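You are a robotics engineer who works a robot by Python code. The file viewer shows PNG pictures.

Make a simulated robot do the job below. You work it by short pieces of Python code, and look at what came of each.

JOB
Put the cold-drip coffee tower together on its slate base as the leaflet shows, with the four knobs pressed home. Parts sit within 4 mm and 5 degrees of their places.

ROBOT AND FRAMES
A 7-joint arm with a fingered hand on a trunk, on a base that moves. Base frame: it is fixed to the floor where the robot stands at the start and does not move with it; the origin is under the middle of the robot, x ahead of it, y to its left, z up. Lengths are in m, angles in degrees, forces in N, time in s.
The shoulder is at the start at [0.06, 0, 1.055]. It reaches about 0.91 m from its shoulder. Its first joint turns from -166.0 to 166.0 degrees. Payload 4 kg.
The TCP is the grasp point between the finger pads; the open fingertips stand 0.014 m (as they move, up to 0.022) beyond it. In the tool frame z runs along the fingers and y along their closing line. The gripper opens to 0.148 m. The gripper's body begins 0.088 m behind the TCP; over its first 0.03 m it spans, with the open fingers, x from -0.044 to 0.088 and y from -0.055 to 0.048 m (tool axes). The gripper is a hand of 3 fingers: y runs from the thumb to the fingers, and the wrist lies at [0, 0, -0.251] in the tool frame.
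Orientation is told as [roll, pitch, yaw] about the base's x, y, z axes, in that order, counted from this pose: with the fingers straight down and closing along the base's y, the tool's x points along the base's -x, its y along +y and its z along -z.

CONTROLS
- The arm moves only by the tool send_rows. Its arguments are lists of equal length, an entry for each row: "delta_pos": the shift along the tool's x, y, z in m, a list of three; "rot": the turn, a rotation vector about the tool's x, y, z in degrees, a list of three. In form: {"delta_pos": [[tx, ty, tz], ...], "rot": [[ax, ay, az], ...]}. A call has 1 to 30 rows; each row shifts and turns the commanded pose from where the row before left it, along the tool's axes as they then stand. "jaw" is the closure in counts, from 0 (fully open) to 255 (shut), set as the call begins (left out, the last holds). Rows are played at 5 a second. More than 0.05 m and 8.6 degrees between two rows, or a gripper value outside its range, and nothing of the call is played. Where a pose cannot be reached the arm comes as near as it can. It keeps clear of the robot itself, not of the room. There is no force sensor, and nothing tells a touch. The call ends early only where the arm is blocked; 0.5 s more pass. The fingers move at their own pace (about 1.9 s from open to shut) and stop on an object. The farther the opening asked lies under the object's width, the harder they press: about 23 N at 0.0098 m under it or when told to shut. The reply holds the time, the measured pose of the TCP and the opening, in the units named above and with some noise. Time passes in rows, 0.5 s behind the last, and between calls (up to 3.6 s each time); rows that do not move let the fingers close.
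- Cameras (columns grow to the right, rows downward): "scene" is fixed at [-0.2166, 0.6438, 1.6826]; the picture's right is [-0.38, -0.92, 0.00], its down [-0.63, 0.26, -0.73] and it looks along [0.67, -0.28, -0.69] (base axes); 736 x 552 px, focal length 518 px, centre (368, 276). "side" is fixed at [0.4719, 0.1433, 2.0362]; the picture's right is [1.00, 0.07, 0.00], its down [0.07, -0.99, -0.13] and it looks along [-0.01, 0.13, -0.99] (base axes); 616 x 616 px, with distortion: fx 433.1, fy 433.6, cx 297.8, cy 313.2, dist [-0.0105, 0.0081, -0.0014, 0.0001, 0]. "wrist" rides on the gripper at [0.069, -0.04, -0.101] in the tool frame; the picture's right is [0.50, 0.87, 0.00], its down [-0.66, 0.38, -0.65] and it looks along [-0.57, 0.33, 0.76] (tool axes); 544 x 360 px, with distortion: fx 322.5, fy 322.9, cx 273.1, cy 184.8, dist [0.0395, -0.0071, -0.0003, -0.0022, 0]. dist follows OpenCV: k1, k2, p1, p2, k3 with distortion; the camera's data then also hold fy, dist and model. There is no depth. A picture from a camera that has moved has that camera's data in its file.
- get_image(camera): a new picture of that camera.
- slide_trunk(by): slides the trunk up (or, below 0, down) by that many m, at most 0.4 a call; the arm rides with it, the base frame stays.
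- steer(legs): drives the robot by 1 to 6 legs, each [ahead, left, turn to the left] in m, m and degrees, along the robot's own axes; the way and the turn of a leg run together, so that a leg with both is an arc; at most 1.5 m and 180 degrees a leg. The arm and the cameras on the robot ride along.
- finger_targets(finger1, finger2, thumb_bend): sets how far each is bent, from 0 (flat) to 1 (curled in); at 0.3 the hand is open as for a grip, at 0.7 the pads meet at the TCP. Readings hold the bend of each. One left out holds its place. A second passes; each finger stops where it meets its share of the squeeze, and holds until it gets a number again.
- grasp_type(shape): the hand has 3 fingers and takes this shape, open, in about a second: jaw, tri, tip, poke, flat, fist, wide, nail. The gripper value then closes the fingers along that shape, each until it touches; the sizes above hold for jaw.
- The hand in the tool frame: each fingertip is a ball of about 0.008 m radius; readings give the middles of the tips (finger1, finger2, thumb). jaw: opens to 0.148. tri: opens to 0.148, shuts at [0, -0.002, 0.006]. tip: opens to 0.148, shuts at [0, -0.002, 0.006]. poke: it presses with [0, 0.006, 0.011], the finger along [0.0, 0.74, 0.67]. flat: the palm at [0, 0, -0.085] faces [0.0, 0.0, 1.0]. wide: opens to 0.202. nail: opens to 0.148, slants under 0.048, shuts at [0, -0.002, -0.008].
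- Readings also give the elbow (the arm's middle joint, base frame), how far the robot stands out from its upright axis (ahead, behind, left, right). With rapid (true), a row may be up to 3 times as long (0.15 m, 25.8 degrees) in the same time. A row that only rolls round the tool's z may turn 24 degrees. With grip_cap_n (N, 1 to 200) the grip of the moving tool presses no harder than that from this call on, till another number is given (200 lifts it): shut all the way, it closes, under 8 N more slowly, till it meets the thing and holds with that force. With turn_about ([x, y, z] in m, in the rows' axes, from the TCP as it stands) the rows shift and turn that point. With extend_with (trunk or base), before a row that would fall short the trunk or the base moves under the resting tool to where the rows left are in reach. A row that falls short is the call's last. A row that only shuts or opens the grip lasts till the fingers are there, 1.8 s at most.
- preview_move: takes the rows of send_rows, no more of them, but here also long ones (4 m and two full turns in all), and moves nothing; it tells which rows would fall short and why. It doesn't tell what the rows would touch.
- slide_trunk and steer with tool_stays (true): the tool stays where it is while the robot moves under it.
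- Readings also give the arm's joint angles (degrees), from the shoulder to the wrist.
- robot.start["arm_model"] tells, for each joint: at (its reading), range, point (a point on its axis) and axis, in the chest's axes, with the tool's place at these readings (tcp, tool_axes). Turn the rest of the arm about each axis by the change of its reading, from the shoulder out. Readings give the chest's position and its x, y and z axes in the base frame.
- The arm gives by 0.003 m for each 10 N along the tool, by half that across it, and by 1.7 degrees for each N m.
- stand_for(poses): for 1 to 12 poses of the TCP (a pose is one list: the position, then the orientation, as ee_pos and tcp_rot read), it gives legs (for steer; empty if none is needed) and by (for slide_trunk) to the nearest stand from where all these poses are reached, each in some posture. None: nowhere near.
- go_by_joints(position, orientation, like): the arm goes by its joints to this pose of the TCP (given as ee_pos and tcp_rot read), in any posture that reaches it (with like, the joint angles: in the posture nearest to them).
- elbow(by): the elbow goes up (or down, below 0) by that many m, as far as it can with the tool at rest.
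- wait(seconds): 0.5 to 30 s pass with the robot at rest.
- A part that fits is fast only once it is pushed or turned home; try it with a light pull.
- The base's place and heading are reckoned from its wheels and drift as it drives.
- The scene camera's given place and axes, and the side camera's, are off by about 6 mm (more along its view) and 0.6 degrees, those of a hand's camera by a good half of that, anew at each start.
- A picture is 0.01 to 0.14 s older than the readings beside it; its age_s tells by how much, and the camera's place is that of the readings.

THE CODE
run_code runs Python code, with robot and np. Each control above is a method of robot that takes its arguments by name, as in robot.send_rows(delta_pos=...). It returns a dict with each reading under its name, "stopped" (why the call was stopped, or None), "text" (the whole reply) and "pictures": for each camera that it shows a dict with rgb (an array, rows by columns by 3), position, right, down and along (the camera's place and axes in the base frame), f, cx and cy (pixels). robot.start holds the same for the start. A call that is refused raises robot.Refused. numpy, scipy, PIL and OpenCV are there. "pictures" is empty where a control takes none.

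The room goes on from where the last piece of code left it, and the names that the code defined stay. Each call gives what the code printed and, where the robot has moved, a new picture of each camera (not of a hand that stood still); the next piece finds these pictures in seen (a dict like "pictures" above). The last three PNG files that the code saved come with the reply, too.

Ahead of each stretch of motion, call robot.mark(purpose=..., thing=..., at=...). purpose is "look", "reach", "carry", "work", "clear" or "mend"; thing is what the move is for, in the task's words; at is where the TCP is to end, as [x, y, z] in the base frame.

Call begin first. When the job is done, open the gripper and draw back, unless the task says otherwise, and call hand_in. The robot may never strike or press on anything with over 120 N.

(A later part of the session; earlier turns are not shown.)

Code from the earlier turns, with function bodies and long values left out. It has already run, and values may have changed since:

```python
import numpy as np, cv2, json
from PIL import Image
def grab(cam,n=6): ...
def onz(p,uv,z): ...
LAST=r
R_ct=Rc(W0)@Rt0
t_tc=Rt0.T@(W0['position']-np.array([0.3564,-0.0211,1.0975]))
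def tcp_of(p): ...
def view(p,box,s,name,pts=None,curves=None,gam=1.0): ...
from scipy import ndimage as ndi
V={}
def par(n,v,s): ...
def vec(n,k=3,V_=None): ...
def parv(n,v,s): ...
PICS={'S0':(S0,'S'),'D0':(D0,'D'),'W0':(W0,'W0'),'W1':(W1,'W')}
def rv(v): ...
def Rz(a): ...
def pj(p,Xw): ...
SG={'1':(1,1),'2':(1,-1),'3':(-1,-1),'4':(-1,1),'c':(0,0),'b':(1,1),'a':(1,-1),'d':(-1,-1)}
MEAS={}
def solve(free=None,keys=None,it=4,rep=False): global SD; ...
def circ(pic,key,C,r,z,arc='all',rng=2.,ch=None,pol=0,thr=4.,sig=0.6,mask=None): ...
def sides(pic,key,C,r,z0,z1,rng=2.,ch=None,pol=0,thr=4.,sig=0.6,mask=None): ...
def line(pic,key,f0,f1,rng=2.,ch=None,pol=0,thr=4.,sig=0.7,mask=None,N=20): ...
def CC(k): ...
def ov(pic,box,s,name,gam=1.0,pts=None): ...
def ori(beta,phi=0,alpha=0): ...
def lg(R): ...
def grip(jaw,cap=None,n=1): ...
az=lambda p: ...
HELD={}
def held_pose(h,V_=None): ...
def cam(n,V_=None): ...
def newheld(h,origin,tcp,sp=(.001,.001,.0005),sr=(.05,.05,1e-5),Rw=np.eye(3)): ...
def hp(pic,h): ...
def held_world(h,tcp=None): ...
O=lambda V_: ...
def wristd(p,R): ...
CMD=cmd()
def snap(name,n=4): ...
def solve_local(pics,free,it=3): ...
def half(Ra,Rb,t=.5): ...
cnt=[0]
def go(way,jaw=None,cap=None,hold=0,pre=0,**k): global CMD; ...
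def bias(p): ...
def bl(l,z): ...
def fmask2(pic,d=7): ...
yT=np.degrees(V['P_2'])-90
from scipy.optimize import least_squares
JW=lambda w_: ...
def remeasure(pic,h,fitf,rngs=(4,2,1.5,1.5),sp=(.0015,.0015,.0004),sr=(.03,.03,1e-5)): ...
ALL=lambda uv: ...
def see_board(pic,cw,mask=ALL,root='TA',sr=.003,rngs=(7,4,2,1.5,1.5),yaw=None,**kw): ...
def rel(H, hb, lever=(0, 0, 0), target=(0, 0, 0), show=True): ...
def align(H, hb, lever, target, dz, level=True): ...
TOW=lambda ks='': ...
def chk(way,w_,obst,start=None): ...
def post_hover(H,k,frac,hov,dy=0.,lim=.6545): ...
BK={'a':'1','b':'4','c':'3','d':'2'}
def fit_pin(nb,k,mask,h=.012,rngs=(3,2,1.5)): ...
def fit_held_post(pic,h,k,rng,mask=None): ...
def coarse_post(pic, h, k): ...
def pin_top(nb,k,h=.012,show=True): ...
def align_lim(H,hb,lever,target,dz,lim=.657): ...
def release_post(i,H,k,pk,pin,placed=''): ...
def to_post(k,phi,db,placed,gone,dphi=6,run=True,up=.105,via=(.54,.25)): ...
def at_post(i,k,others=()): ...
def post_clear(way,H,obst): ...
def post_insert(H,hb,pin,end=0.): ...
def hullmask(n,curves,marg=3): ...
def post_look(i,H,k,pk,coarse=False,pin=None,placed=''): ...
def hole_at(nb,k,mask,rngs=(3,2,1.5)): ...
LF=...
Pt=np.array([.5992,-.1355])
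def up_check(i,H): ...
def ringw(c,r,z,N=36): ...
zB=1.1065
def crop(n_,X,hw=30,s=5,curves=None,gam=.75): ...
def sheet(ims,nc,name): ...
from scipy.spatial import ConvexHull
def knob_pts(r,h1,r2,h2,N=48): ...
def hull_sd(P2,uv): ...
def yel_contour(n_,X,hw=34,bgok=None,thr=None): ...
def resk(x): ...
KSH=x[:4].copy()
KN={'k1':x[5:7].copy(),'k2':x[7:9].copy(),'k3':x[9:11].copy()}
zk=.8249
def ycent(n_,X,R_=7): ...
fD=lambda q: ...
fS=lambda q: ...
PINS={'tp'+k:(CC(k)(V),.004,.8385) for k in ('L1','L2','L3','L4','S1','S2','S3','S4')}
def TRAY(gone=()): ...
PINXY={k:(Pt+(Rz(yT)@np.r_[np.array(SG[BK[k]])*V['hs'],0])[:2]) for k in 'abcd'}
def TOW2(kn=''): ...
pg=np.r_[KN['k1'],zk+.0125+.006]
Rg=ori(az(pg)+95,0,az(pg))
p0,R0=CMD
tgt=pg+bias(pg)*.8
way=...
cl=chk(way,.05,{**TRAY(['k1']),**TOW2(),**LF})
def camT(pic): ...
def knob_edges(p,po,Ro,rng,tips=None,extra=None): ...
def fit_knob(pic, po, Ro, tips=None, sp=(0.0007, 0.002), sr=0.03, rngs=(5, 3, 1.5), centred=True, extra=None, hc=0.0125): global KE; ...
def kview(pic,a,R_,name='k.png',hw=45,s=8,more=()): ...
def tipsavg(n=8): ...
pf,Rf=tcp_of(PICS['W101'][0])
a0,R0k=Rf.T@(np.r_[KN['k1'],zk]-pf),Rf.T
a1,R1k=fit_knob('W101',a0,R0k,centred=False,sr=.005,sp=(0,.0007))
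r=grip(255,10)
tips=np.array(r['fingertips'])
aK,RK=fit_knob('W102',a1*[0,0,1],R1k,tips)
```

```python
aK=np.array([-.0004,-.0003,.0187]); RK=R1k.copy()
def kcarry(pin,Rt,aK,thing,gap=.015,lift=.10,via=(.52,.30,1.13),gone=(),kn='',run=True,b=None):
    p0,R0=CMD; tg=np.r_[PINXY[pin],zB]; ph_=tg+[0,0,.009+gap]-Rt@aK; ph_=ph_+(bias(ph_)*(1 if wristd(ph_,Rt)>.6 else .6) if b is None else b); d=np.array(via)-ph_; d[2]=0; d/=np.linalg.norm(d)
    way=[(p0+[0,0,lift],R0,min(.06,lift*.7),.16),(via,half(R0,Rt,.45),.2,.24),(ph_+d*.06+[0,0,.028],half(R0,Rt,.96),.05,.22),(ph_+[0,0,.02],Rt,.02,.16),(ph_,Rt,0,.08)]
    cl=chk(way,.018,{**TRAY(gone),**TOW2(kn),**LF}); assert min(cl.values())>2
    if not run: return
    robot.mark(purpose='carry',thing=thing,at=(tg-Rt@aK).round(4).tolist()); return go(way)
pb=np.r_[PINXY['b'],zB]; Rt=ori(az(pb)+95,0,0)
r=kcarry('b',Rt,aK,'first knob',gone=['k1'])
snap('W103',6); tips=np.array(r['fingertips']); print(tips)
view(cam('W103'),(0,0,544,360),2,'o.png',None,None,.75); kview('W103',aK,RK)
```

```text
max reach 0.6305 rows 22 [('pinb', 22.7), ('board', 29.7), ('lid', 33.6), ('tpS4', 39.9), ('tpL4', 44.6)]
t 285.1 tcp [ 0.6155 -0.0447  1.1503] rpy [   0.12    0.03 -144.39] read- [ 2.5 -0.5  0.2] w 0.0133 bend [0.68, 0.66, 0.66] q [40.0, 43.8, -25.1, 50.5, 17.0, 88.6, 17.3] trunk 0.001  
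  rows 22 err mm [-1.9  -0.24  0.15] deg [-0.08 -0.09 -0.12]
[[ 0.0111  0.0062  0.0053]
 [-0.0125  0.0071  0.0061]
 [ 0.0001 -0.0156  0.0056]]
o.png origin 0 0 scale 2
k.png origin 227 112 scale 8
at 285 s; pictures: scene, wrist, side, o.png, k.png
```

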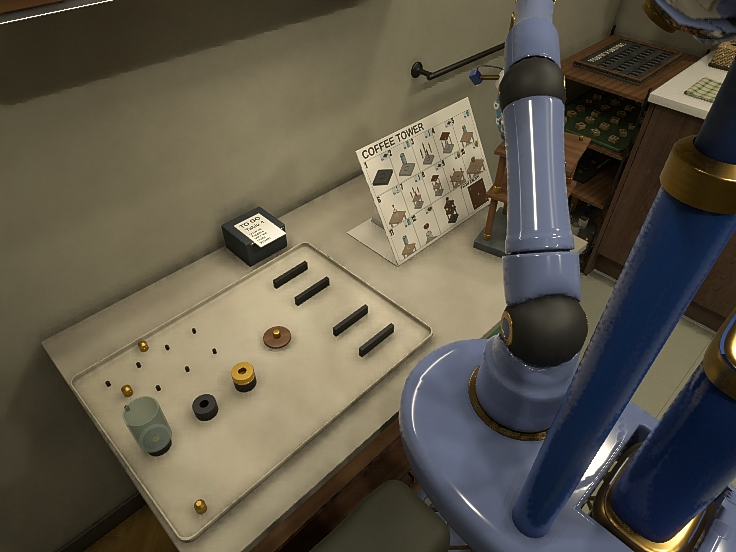

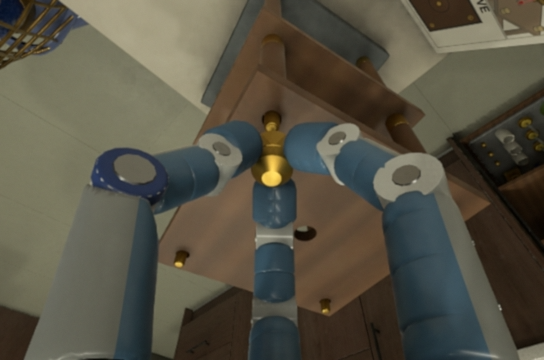

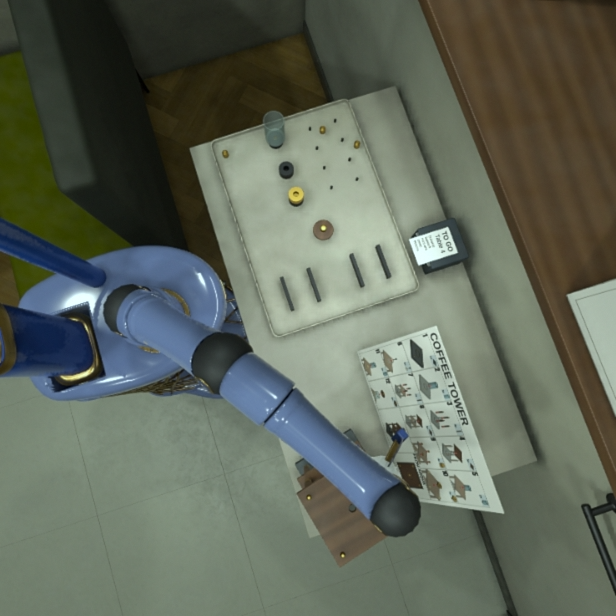

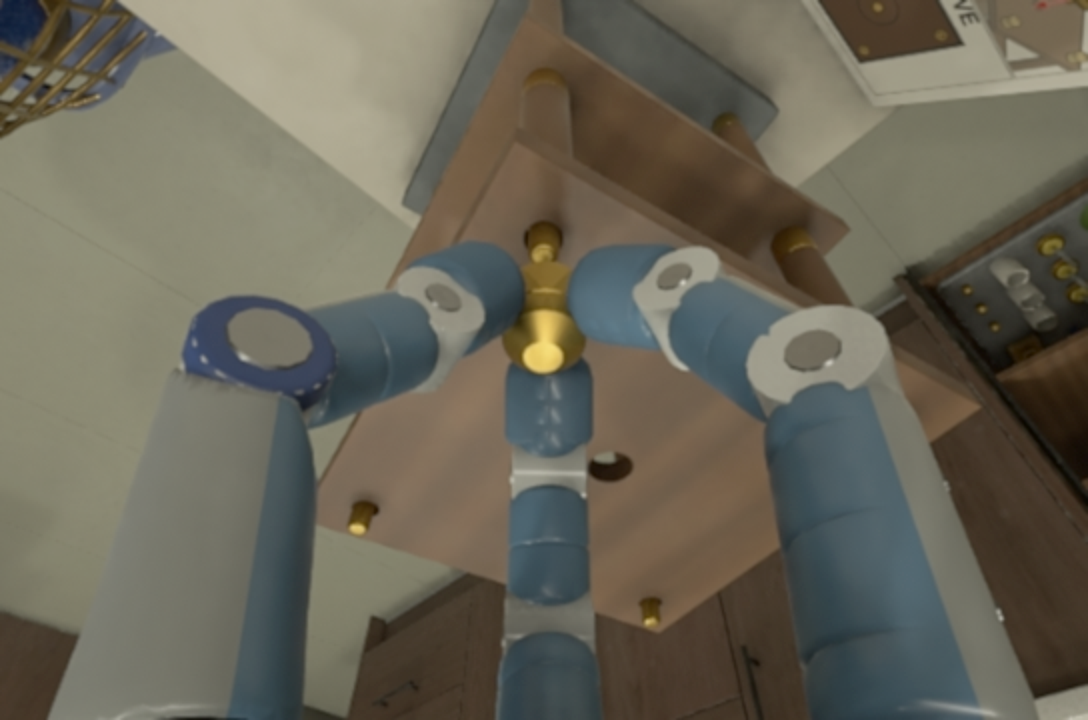

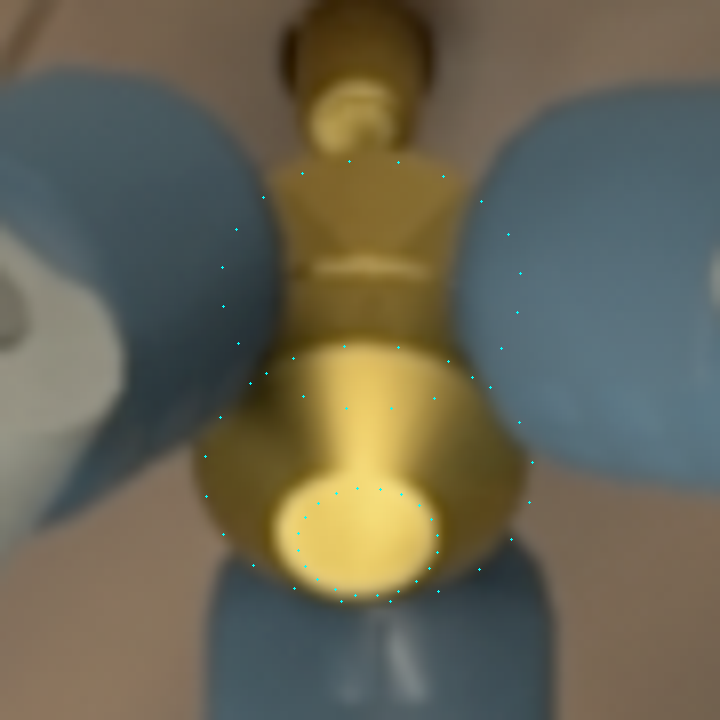

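```python
par('kr',.0087,.0002); par('kh1',.0176,.0005); par('kr2',.0041,.0004); par('kh2',.0228,.0005); par('pth',.0087,.001); par('ptr',.0026,.0004)
def nearmask(pic,n,h,tips):
    # False where a finger lies in front of the knob
    p=camT(pic); polys=[]
    for T in (tips[0],tips[2]):
        o_=np.r_[T[:2]/np.linalg.norm(T[:2]),0]
        for T_,r_ in ((T+o_*.0008,.0086),(T+o_*.004-[0,0,.004],.0092),(T+o_*.009-[0,0,.011],.0098)): polys.append((pj(p,[T_])[0],r_*p['f']/((T_-p['position'])@p['along'])))
    return lambda uv:np.all([np.linalg.norm(uv-c_,axis=1)>r_+1 for c_,r_ in polys],0)
KT=[None]; KBASE=[True]
def fit_kn(pic,h,rng):
    n=hp(pic,h); m=nearmask(pic,n,h,KT[0]); p=cam(n)
    circ(n,'top',O,'kr2','kh2','all',min(rng,3),ch=[.5,.5,0],pol=0,thr=3,mask=m,sig=.35)
    circ(n,'shn',O,'kr','kh1','near',min(rng,2.5),ch=[.5,.5,0],pol=0,thr=4,mask=m,sig=.6)
    tp=pj(p,[[0,0,V['kh2']]])[0]; rt=V['kr2']*p['f']/np.linalg.norm(p['position']-[0,0,V['kh2']])
    circ(n,'shf',O,'kr','kh1','far',rng,ch=[0,0,1],pol=1,thr=3,mask=lambda uv:m(uv)&(np.linalg.norm(uv-tp,axis=1)>rt+3),sig=.35)
    if KBASE[0]: circ(n,'base',O,'kr',0,'near',rng,ch=[0,0,1],pol=1,thr=3,mask=m,sig=.35)
    sides(n,'sd',O,'kr',0,'kh1',rng,ch=[0,0,1],pol=1,thr=3,mask=m,sig=.35)
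    return n
def kshow(n,name='k.png',hw=45,s=8,more=()):
    p=cam(n); uv=pj(p,[[0,0,.006]])[0]; return view(p,(uv[0]-hw,uv[1]-hw,uv[0]+hw,uv[1]+hw),s,name,None,[f(V) for (pc_,f,n_,q,sg) in MEAS.values() if pc_==n]+list(more),.75)
newheld('K1',np.r_[KN['k1'],zk],tcp_of(PICS['W101'][0]))
KT[0]=np.array([[0.0232, 0.0131, 0.0059], [-0.023, 0.0136, 0.0049], [-0.0001, -0.0266, 0.0059]])
h1,n1=remeasure('W101','K1',fit_kn,sp=(.0015,.0015,.0006),sr=(.003,.003,1e-5))
KT[0]=tips
h2,n2=remeasure('W103',h1,fit_kn,sp=(.0007,.0007,.0005),sr=(.04,.04,1e-5))
solve_local([n1,n2],['h'+h1+'_','h'+h2+'_','kr','kh']); print([round(V[k],5) for k in('kr','kh1','kr2','kh2')])
for h in (h1,h2): po,Ro=held_pose(h); print(h,(po*1000).round(2),np.degrees(Ro[:2,2]).round(2))
Image.fromarray(np.hstack([kshow(n1,None),kshow(n2,None)])).save('k.png')
hb,nb=see_board('W103',np.r_[Pt,zB],ALL,root='TB',sr=.003,centre=True,k='B')
ov(nb,(130,40,500,330),3.5,'o.png',.75,pts={k:np.r_[np.array(SG[BK[k]])*V['hs'],.0087] for k in 'bcd'})
```

```text
K1.253 shift mm [-0.35 -1.22 -0.52] turn [0.02 0.17] origin in tool [-0.7 -1.1 19. ] axis in tool deg [-0.37  0.18] sd [0.12, 0.13, 0.24, 2.35, 2.39]
K1.254 shift mm [ 0.4   0.26 -0.22] turn [ 1.13 -1.36] origin in tool [-0.4 -0.3 19.2] axis in tool deg [-1.09 -1.43] sd [0.15, 0.15, 0.27, 5.43, 5.28]
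[np.float64(0.0086), np.float64(0.01781), np.float64(0.00407), np.float64(0.02286)]
K1.253 [-0.5  -1.3  18.68] [-0.31  0.22]
K1.254 [-0.23 -0.46 18.91] [-0.97 -1.44]
TB.255 world [ 0.5989 -0.1375  1.1052] rot [-0.12 -0.03  0.26] sd [0.27, 0.37, 0.37, 2.37, 2.7, 4.17]
o.png origin 130 40 scale 3.5
at 285 s; pictures: k.png, o.png
```

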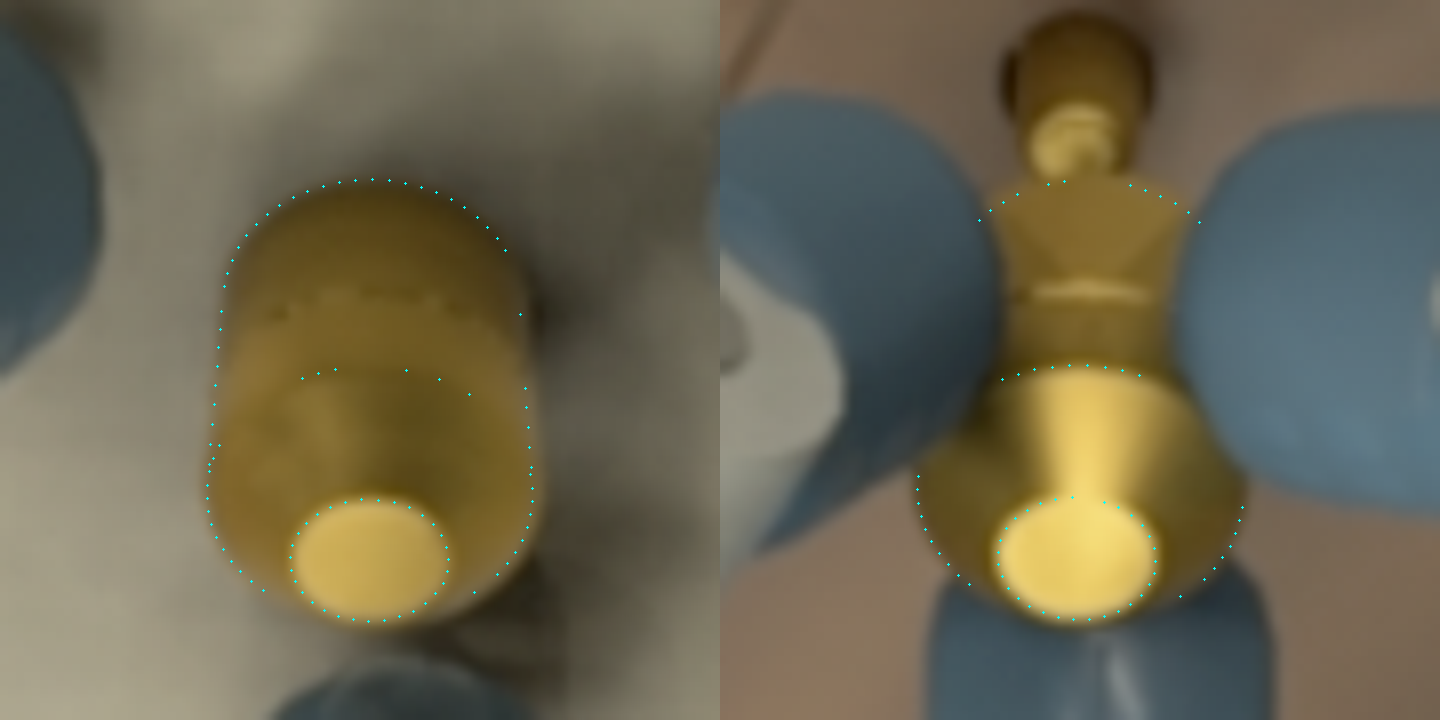

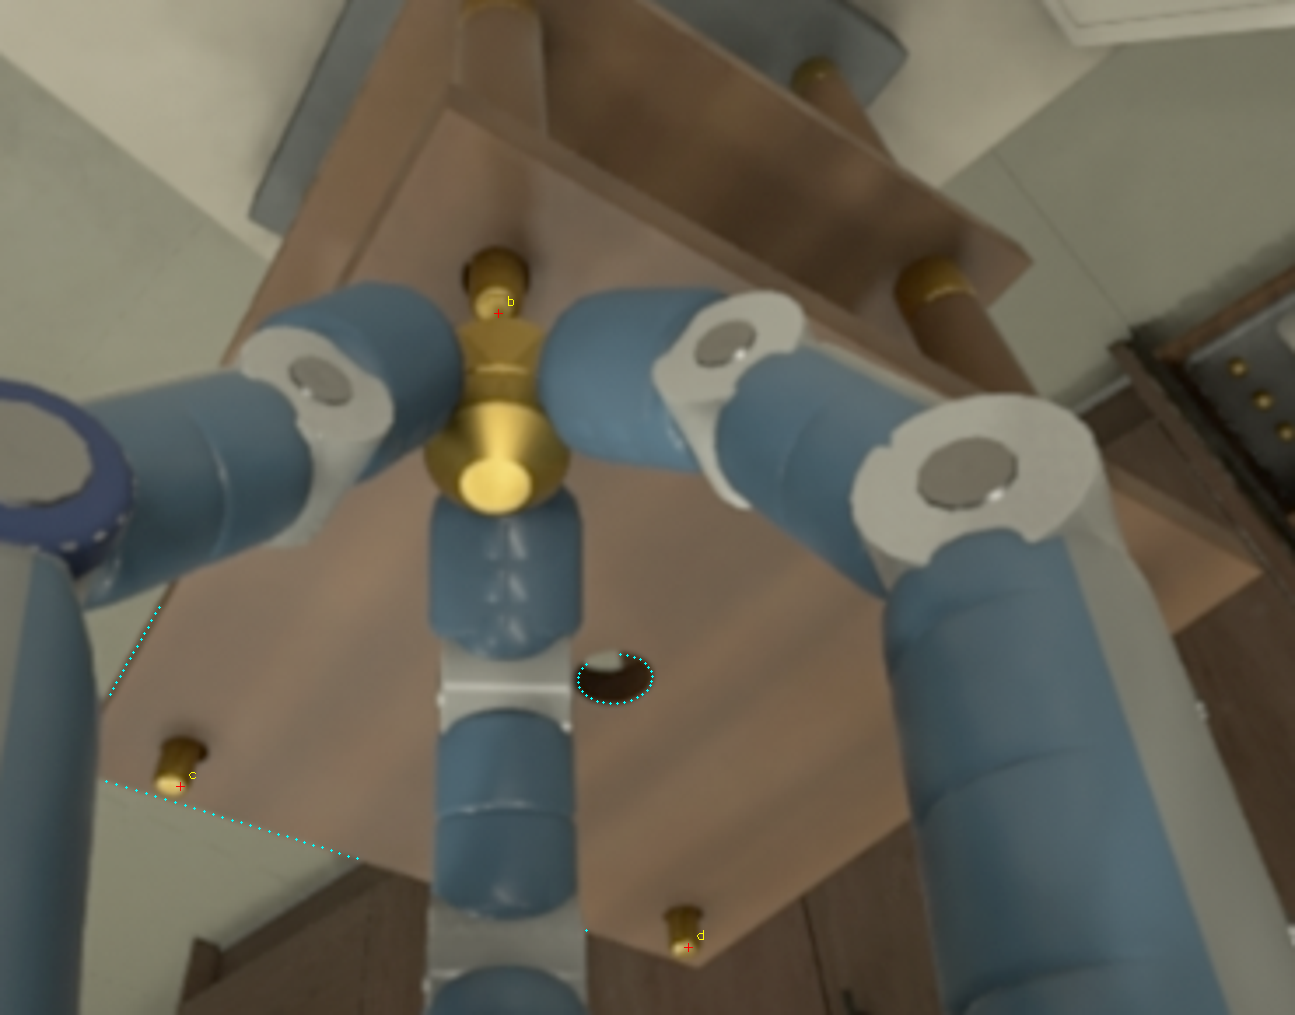

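```python
def fit_upper(pic,h,rng,centre=True):
    n=hp(pic,h); fm=fmask2(pic); im=ndi.gaussian_filter(PICS[pic][0]['rgb'].astype(float),(.8,.8,0)); brown=(im[...,0]>im[...,1]*1.13)&(im[...,0]>im[...,2]*1.25)&(im[...,0]<im[...,2]*2.1); p=cam(n)
    g=lambda q:(np.clip(q[:,1].round().astype(int),0,359),np.clip(q[:,0].round().astype(int),0,543))
    for a_,b_ in ('12','23','34','41'):
        A_,B_=bl(SG[a_],0)(V)[0],bl(SG[b_],0)(V)[0]; out=(A_+B_)/2/V['bs']; facing=(p['position']-(A_+B_)/2)@out>0
        ts=np.linspace(0,1,21)[:,None]; Xs=A_*(1-ts)+B_*ts; vis=((Xs-p['position'])@p['along'])/np.linalg.norm(Xs-p['position'],axis=1)>.7
        if vis.sum()<2: continue
        Xm=Xs[vis]; e_=np.diff(pj(p,Xm[[0,-1]]),axis=0)[0]; e_/=np.linalg.norm(e_); nrm=np.array([e_[1],-e_[0]]); xm=Xm.mean(0); sg=np.sign((pj(p,[xm+out*.005])[0]-pj(p,[xm])[0])@nrm); nrm=nrm*sg
        mk=lambda uv,nrm=nrm:fm(uv)&brown[g(uv-nrm*3)]&brown[g(uv-nrm*6)]&((brown[g(uv+nrm*1.5)]) if facing else True)
        if facing and np.linalg.norm(pj(p,[xm])[0]-pj(p,[xm-[0,0,.012]])[0]-0)>0:
            wd=(pj(p,[xm-[0,0,.012]])[0]-pj(p,[xm])[0])@nrm
            if wd<2.5: continue
        line(n,'e'+a_,bl(SG[a_],0),bl(SG[b_],0),min(rng,3) if facing else rng,ch=[.6,.2,.2] if facing else [1,0,-.6],pol=-int(sg),thr=1.5,mask=mk,N=70,sig=.7 if facing else .5)
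    if centre: circ(n,'hc',O,'Bcr',0,'all',rng,ch=[1,0,0],pol=1,thr=5,mask=fm,sig=.4)
    return n
def see_upper(pic,sr=.002,rngs=(6,3,2,1.5,1.5),sz=.001,**kw):
    pf,Rf=tcp_of(PICS[pic][0]); cnt[0]+=1; h='TB.%d'%(cnt[0]+100); HELD[h]={'p':Rf.T@(np.r_[Pt,zB]-pf),'R':Rf.T@Rz(yT),'g':np.zeros(3)}; parv('h'+h+'_',np.zeros(6),[.003,.003,sz,sr,sr,.02])
    for rr in rngs: n=fit_upper(pic,h,rr,**kw); solve_local([n],['h'+h+'_'])
    pw,Rw=held_world(h,(pf,Rf)); print(h,'world',pw.round(4),'rot',np.degrees(lg(Rw@Rz(yT).T)).round(2),'sd',[round(float(SD['h%s_%d'%(h,i)])*1000,2) for i in range(6)]); return h,n
def pin_fit(nb,k,mask=ALL,rngs=(3,2,1.5)):
    cnt[0]+=1; q='upin%d_'%cnt[0]; c0=np.array(SG[BK[k]])*V['hs']; parv(q,c0,.0015); C=lambda V_:np.array([V_[q+'0'],V_[q+'1']])
    for rr in rngs:
        sides(nb,'psd',C,'tr',.002,.007,rr,ch=[0,0,1],pol=1,thr=3,mask=mask,sig=.4)
        circ(nb,'pb',C,.0040,0,'near',rr,ch=[0,0,1],pol=1,thr=3,mask=mask,sig=.8)
        circ(nb,'pt',C,'ptr','pth','all',min(rr,2),ch=[.5,.5,0],pol=-1,thr=6,mask=mask,sig=.6)
        solve(free=[q],keys=[k_ for k_ in MEAS if k_[0]==nb and k_[2] in('psd','pb','pt')],it=3)
    print('pin',k,'offset mm',((C(V)-c0)*1000).round(2),[round(float(SD[q+i])*1000,2) for i in '01']); return np.r_[C(V),0]
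hb,nb=see_upper('W103')
mk=hullmask(n2,[knob_pts(*KSH)],1.5)
tg=pin_fit(nb,'b',mk)
ov(nb,(130,40,500,330),3.5,'o.png',.75)
view(cam(nb),(250,100,295,145),16,'k.png',{'t':tg+[0,0,V['pth']],'0':tg},[f(V) for (pc_,f,n_,q,sg) in MEAS.values() if pc_==nb],.75)
H=h2; d=rel(H,hb,(0,0,0),tg)
```

```text
TB.256 world [ 0.5991 -0.1364  1.1061] rot [-0.1  -0.14  0.23] sd [0.09, 0.12, 0.16, 1.2, 1.16, 0.85]
pin b offset mm [-0.95  0.93] [0.11, 0.12]
o.png origin 130 40 scale 3.5
k.png origin 250 100 scale 16
>> held - target mm [ 0.44 -1.61 25.42] lean deg [-1.62  0.6 ]
at 285 s; pictures: o.png, k.png
```

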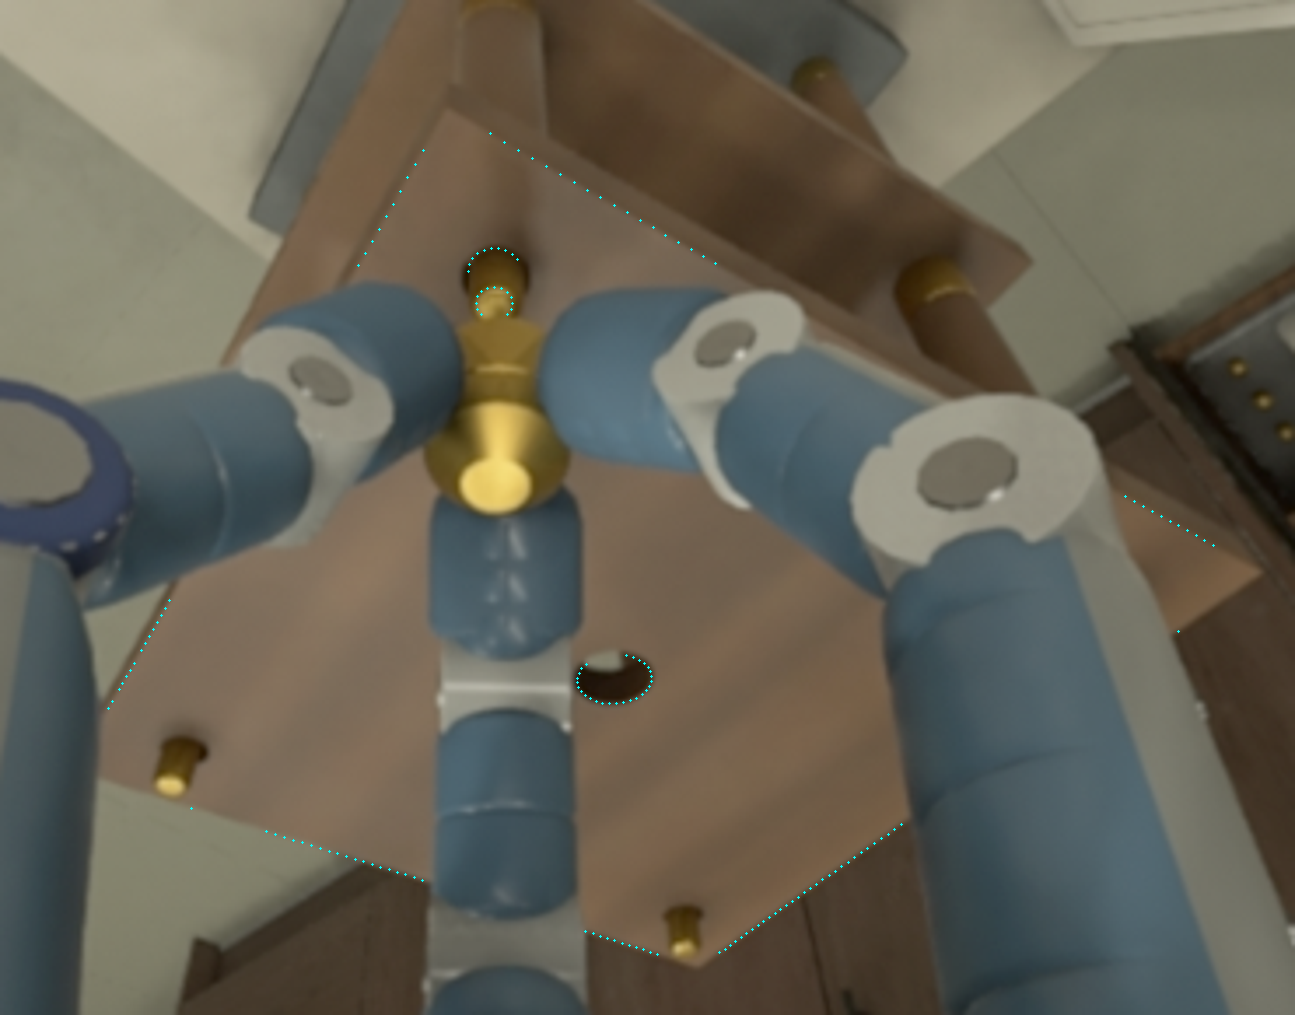

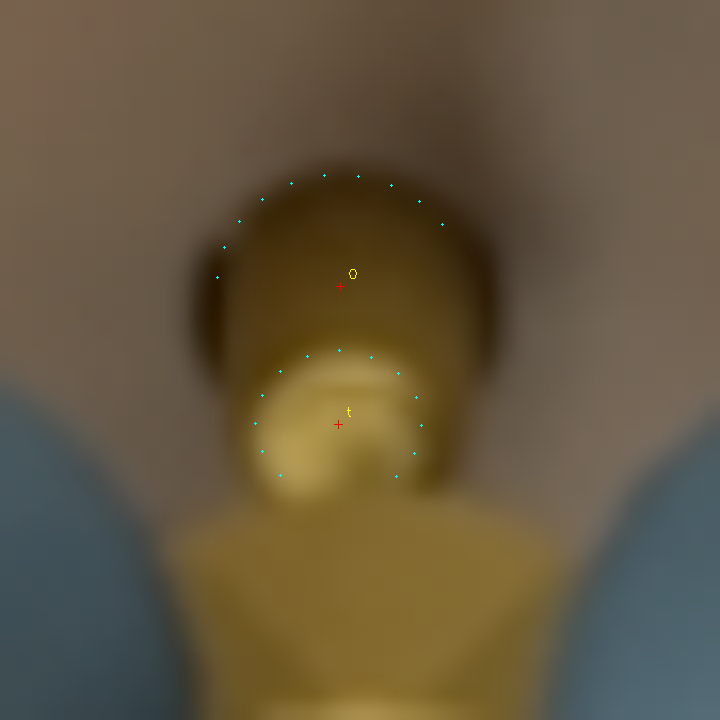

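```python
q=onz(cam(nb),np.array([345,432])/16-.5+[250,100],V['pth']); tg=np.r_[q[:2],0]; d=rel(H,hb,(0,0,0),tg)
p1,R1=align(H,hb,(0,0,0),tg,.013); p2,_=align(H,hb,(0,0,0),tg,.0045)
r=go([(p1,R1,.002,.04),(p2,R1,0,.012)])
def kcheck(i,H,tg,base=True):
    global n2,nb
    snap('W%d'%i,6); KT[0]=np.array(LAST['fingertips']); KBASE[0]=base
    H,n2=remeasure('W%d'%i,H,fit_kn,sp=(.0006,.0006,.0006),sr=(.04,.04,1e-5)); hb,nb=see_upper('W%d'%i); rel(H,hb,(0,0,0),tg)
    po,Ro=held_pose(hb); pk,Rk=held_pose(H); f=lambda X:(X@Ro.T+po-pk)@Rk
    a_=kshow(n2,None,more=[f(ringw(tg,V['kr'],0,16))]); b_=view(cam(nb),(130,40,490,340),2.4,None,None,[f_(V) for (pc_,f_,n_,q,sg) in MEAS.values() if pc_==nb],.75)
    Image.fromarray(np.hstack([a_,b_])).save('k.png'); return H,hb
H,hb=kcheck(104,H,tg)
```

```text
>> held - target mm [ 0.36 -1.27 25.42] lean deg [-1.62  0.6 ]
t 286.6 tcp [ 0.6164 -0.0424  1.1292] rpy [  -1.53   -1.07 -144.37] read- [ 1.9 -1.5 -0.1] w 0.0133 bend [0.68, 0.66, 0.66] q [40.0, 45.7, -24.8, 50.8, 17.0, 88.1, 17.4] trunk 0.001  
  rows 5 err mm [-1.13  0.92 -0.05] deg [ 0.01  0.14 -0.11]
K1.258 shift mm [-0.32  0.07 -0.07] turn [-0.01  2.04] origin in tool [ 0.  -1.2 19. ] axis in tool deg [-1.5   0.53] sd [0.17, 0.21, 0.32, 7.82, 6.44]
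TB.259 world [ 0.5992 -0.1351  1.1064] rot [-0.1   0.1   0.06] sd [0.09, 0.16, 0.14, 1.11, 0.99, 1.91]
>> held - target mm [0.08 0.69 4.08] lean deg [ 0.71 -1.91]
at 287 s; pictures: scene, wrist, side, k.png
```

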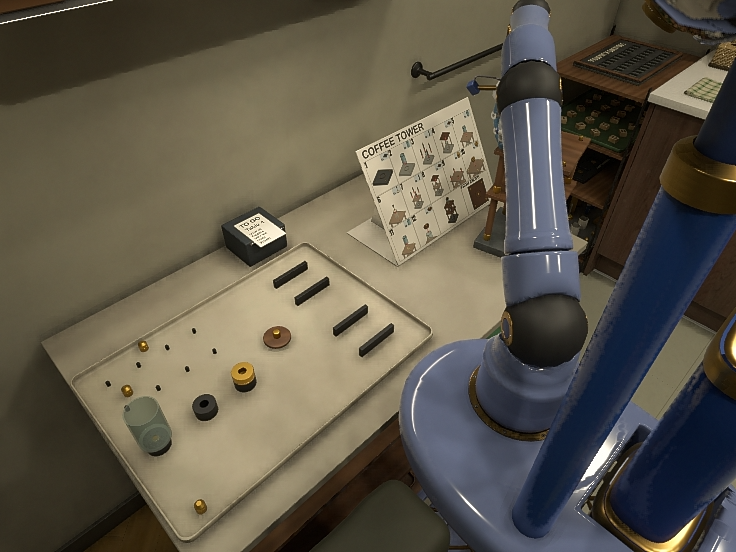

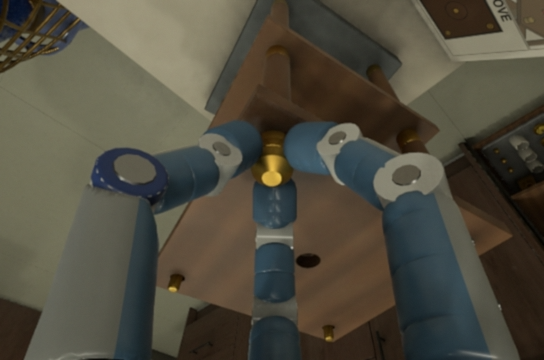

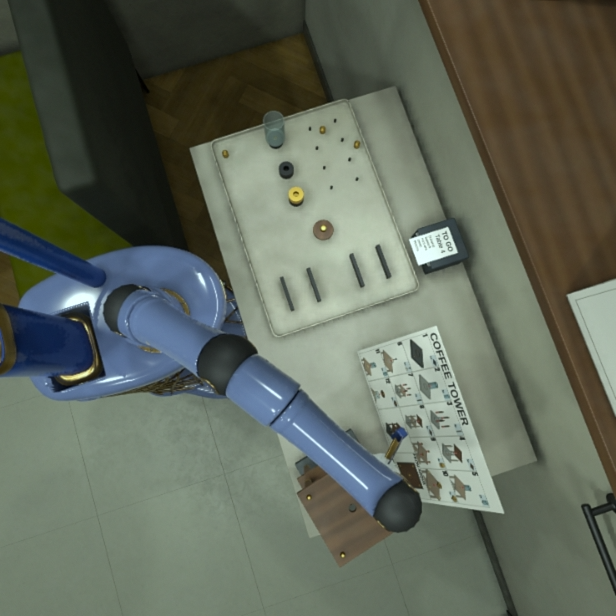

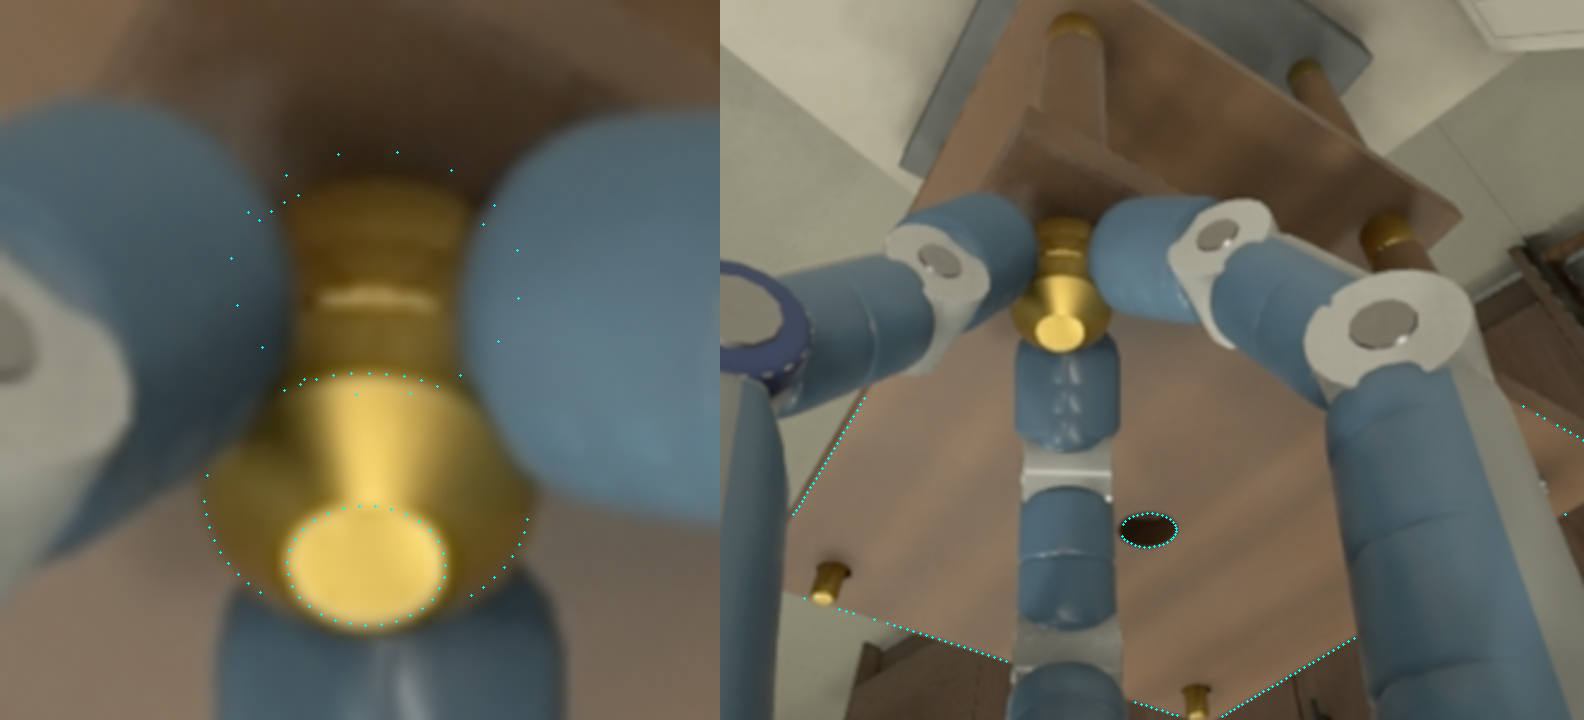

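```python
p0,R0=CMD; robot.mark(purpose='work',thing='first knob',at=(p0-[0,0,.0041]).round(4).tolist())
r=go([(p0-[0,0,.0041+.004],R0,0,.012)],jaw=255,cap=22)
print(r['fingertips'])
H,hb=kcheck(105,H,tg,base=False)
```

```text
t 287.8 tcp [ 0.6156 -0.0438  1.1239] rpy [  -1.36   -1.04 -144.45] read- [ 1.6 -0.2  1.7] w 0.0129 bend [0.68, 0.67, 0.66] q [39.8, 45.6, -24.8, 51.9, 16.9, 87.1, 17.3] trunk 0.001  
  rows 4 err mm [-1.92 -0.44  2.72] deg [-0.11  0.02 -0.19]
[[0.0097, 0.0053, 0.0056], [-0.0118, 0.0067, 0.0063], [0.0002, -0.0157, 0.0048]]
K1.260 shift mm [ 0.08 -0.32  0.52] turn [0.22 0.76] origin in tool [-0.2 -1.3 18.4] axis in tool deg [-1.92  1.2 ] sd [0.26, 0.27, 0.36, 9.66, 9.08]
TB.261 world [ 0.5989 -0.136   1.1058] rot [-0.09  0.06  0.27] sd [0.09, 0.16, 0.14, 1.1, 0.95, 1.99]
>> held - target mm [-0.33  0.13 -0.17] lean deg [ 0.76 -2.7 ]
at 288 s; pictures: scene, wrist, side, k.png
```

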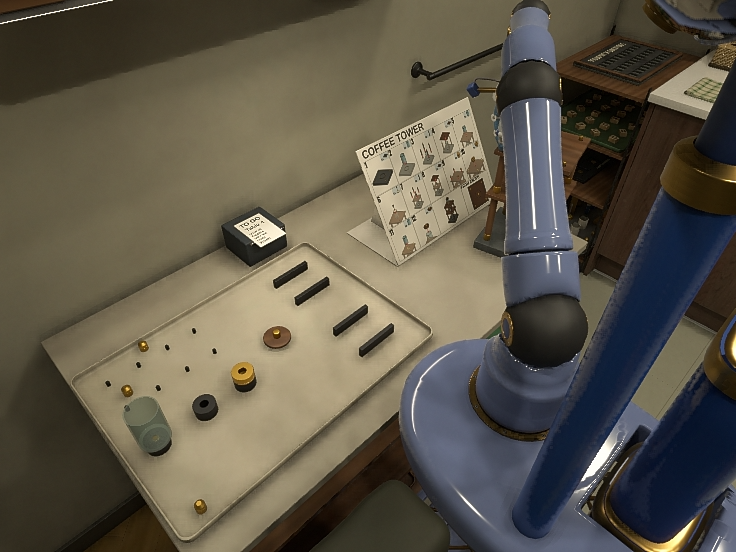

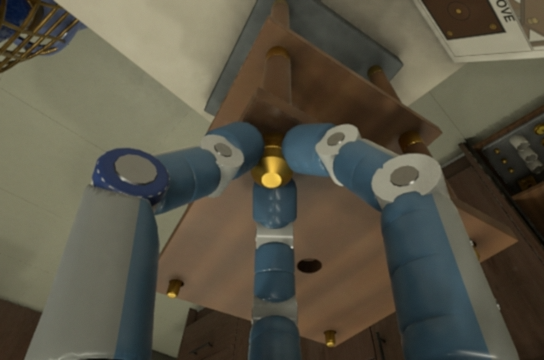

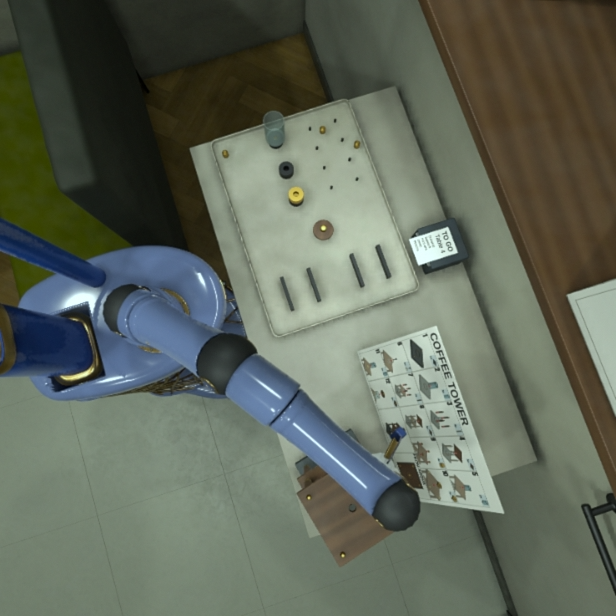

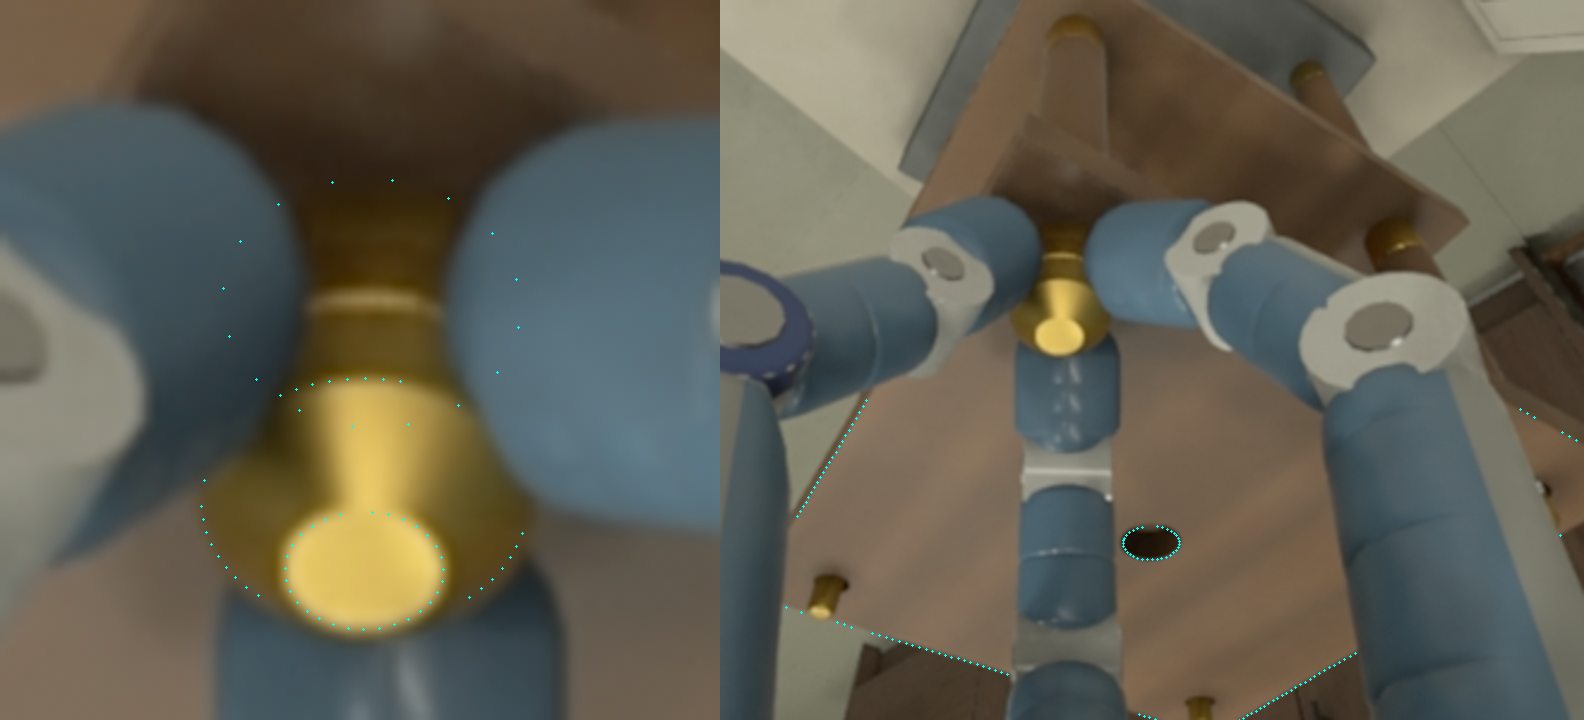

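```python
p0,R0=CMD
r=go([(p0+[.0003,0,-.004],R0,0,.012)])
snap('W106',4); zp=tcp_of(PICS['W106'][0])[0][2]; hb,nb=see_upper('W106')
pN=p0+[0,0,.0035]
r=go([(pN+[0,0,.0025],R0,0,.025)],cap=10)
H,hb=kcheck(107,H,tg,base=False)
pw,Rw=held_world(hb,tcp_of(PICS['W107'][0])); print('board at pin',(pw+Rw@tg).round(4))
```

```text
t 288.6 tcp [ 0.6174 -0.0435  1.1232] rpy [  -1.13   -0.98 -144.45] read- [ 1.  -0.6  1. ] w 0.0133 bend [0.69, 0.67, 0.66] q [39.8, 45.7, -24.8, 52.0, 16.9, 86.9, 17.3] trunk 0.001  
  rows 2 err mm [-0.49 -0.1   6.09] deg [-0.25 -0.17 -0.19]
TB.262 world [ 0.6005 -0.1359  1.106 ] rot [-0.17 -0.01  0.2 ] sd [0.09, 0.15, 0.14, 1.11, 0.94, 1.69]
t 289.7 tcp [ 0.617  -0.0425  1.1269] rpy [  -1.47   -0.95 -144.4 ] read- [ 2.5  0.8 -0.3] w 0.0123 bend [0.67, 0.66, 0.66] q [39.9, 45.8, -24.7, 51.2, 16.9, 87.7, 17.5] trunk 0.001  
  rows 3 err mm [-0.54  0.89 -0.27] deg [ 0.04  0.01 -0.14]
K1.263 shift mm [-0.55  0.73 -0.5 ] turn [-0.5  -0.45] origin in tool [ 0.5 -1.6 18.9] axis in tool deg [-1.32  0.9 ] sd [0.27, 0.27, 0.36, 9.02, 10.11]
TB.264 world [ 0.5997 -0.1345  1.107 ] rot [0.01 0.15 0.02] sd [0.1, 0.14, 0.13, 1.06, 0.95, 1.5]
>> held - target mm [0.22 0.76 1.03] lean deg [ 1.08 -2.11]
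board at pin [ 0.6158 -0.0414  1.107 ]
at 290 s; pictures: scene, wrist, side, k.png
```

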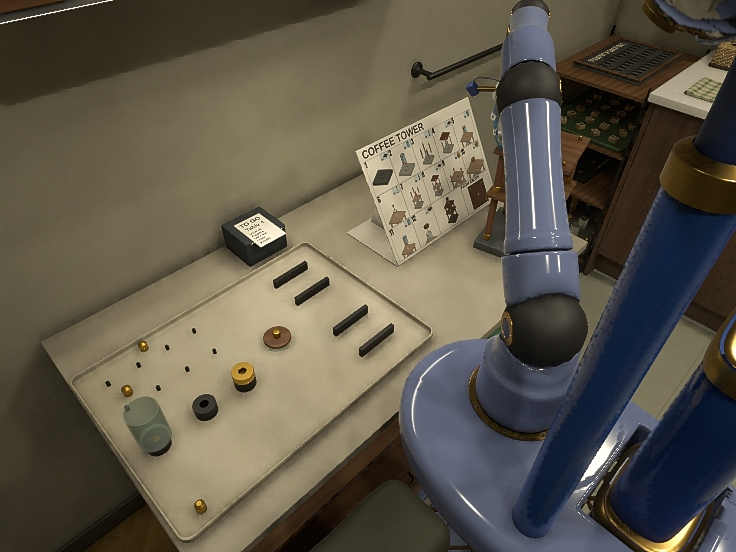

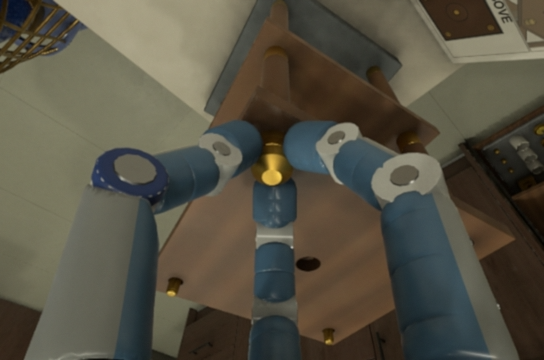

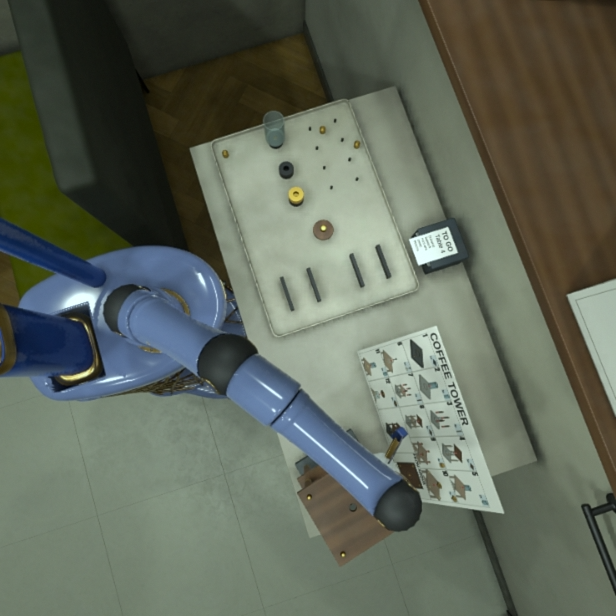

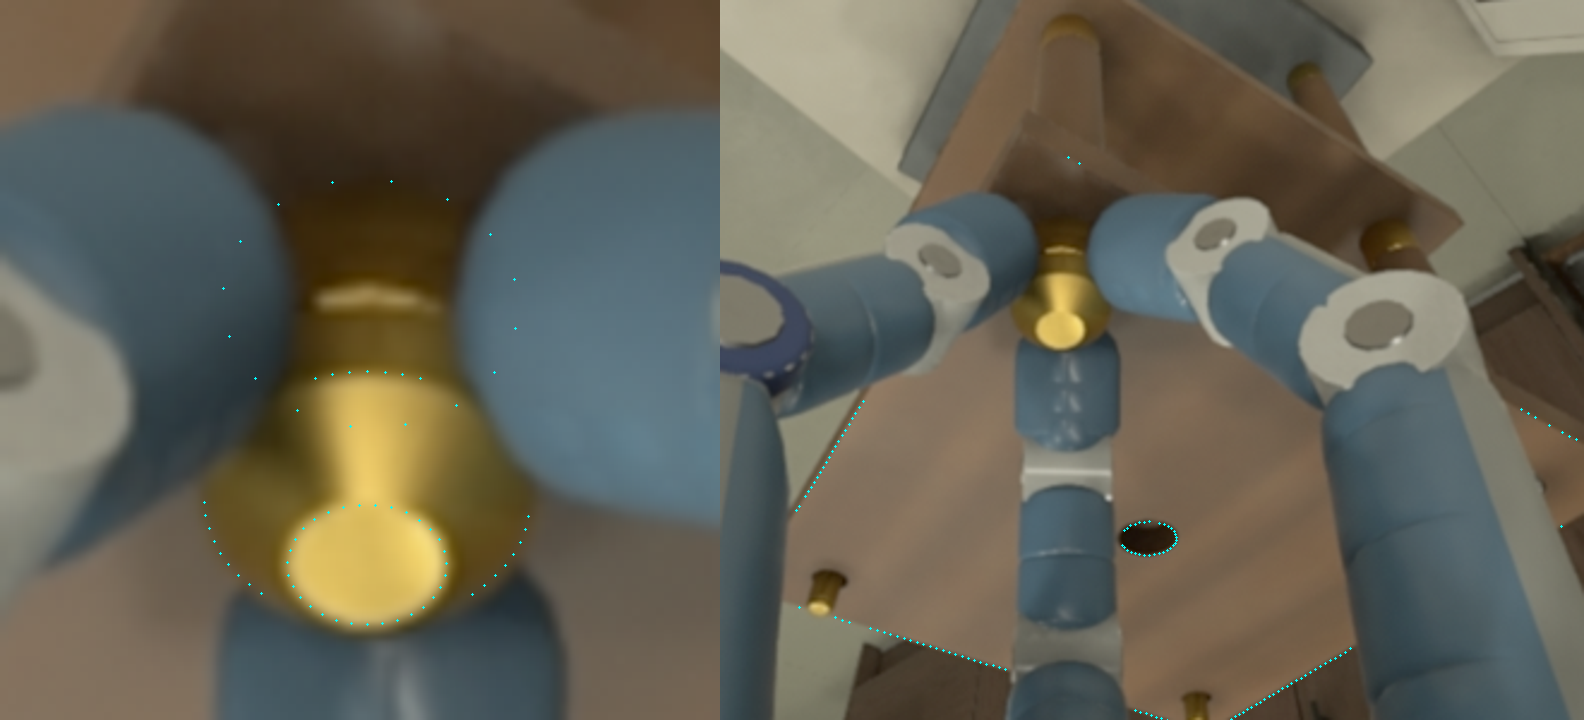

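```python
p0,R0=CMD
r=go([(p0+[0,0,.003],R0,0,.015)])
H,hb=kcheck(108,H,tg,base=False)
pw,Rw=held_world(hb,tcp_of(PICS['W108'][0])); print('board at pin',(pw+Rw@tg).round(4))
PICS['S108']=(grab('scene',16),'S')
Image.fromarray(np.hstack([view(cam(n_),(475,115,525,255),7,None,gam=.8) for n_ in ('S100','S108')]+[view(cam(n_),(230,0,330,140),7,None,gam=.7) for n_ in ('W104','W108')])).save('m.png')
```

```text
t 290.4 tcp [ 0.6177 -0.0445  1.1287] rpy [  -1.42   -1.01 -144.29] read- [0.4 0.9 1.7] w 0.0123 bend [0.67, 0.66, 0.66] q [40.0, 45.6, -24.7, 50.8, 16.9, 88.1, 17.4] trunk 0.001  
  rows 1 err mm [ 0.16 -1.13 -1.45] deg [-0.04  0.03 -0.03]
K1.265 shift mm [0.03 0.11 0.11] turn [0.24 0.13] origin in tool [ 0.7 -1.6 18.8] axis in tool deg [-1.58  0.97] sd [0.26, 0.26, 0.36, 8.91, 10.31]
TB.266 world [ 0.6004 -0.1374  1.1065] rot [0.58 0.11 0.09] sd [0.1, 0.18, 0.15, 1.06, 1.06, 1.77]
>> held - target mm [0.5  1.58 2.5 ] lean deg [ 0.9  -2.31]
board at pin [ 0.6163 -0.0442  1.1075]
at 290 s; pictures: scene, wrist, side, k.png
```

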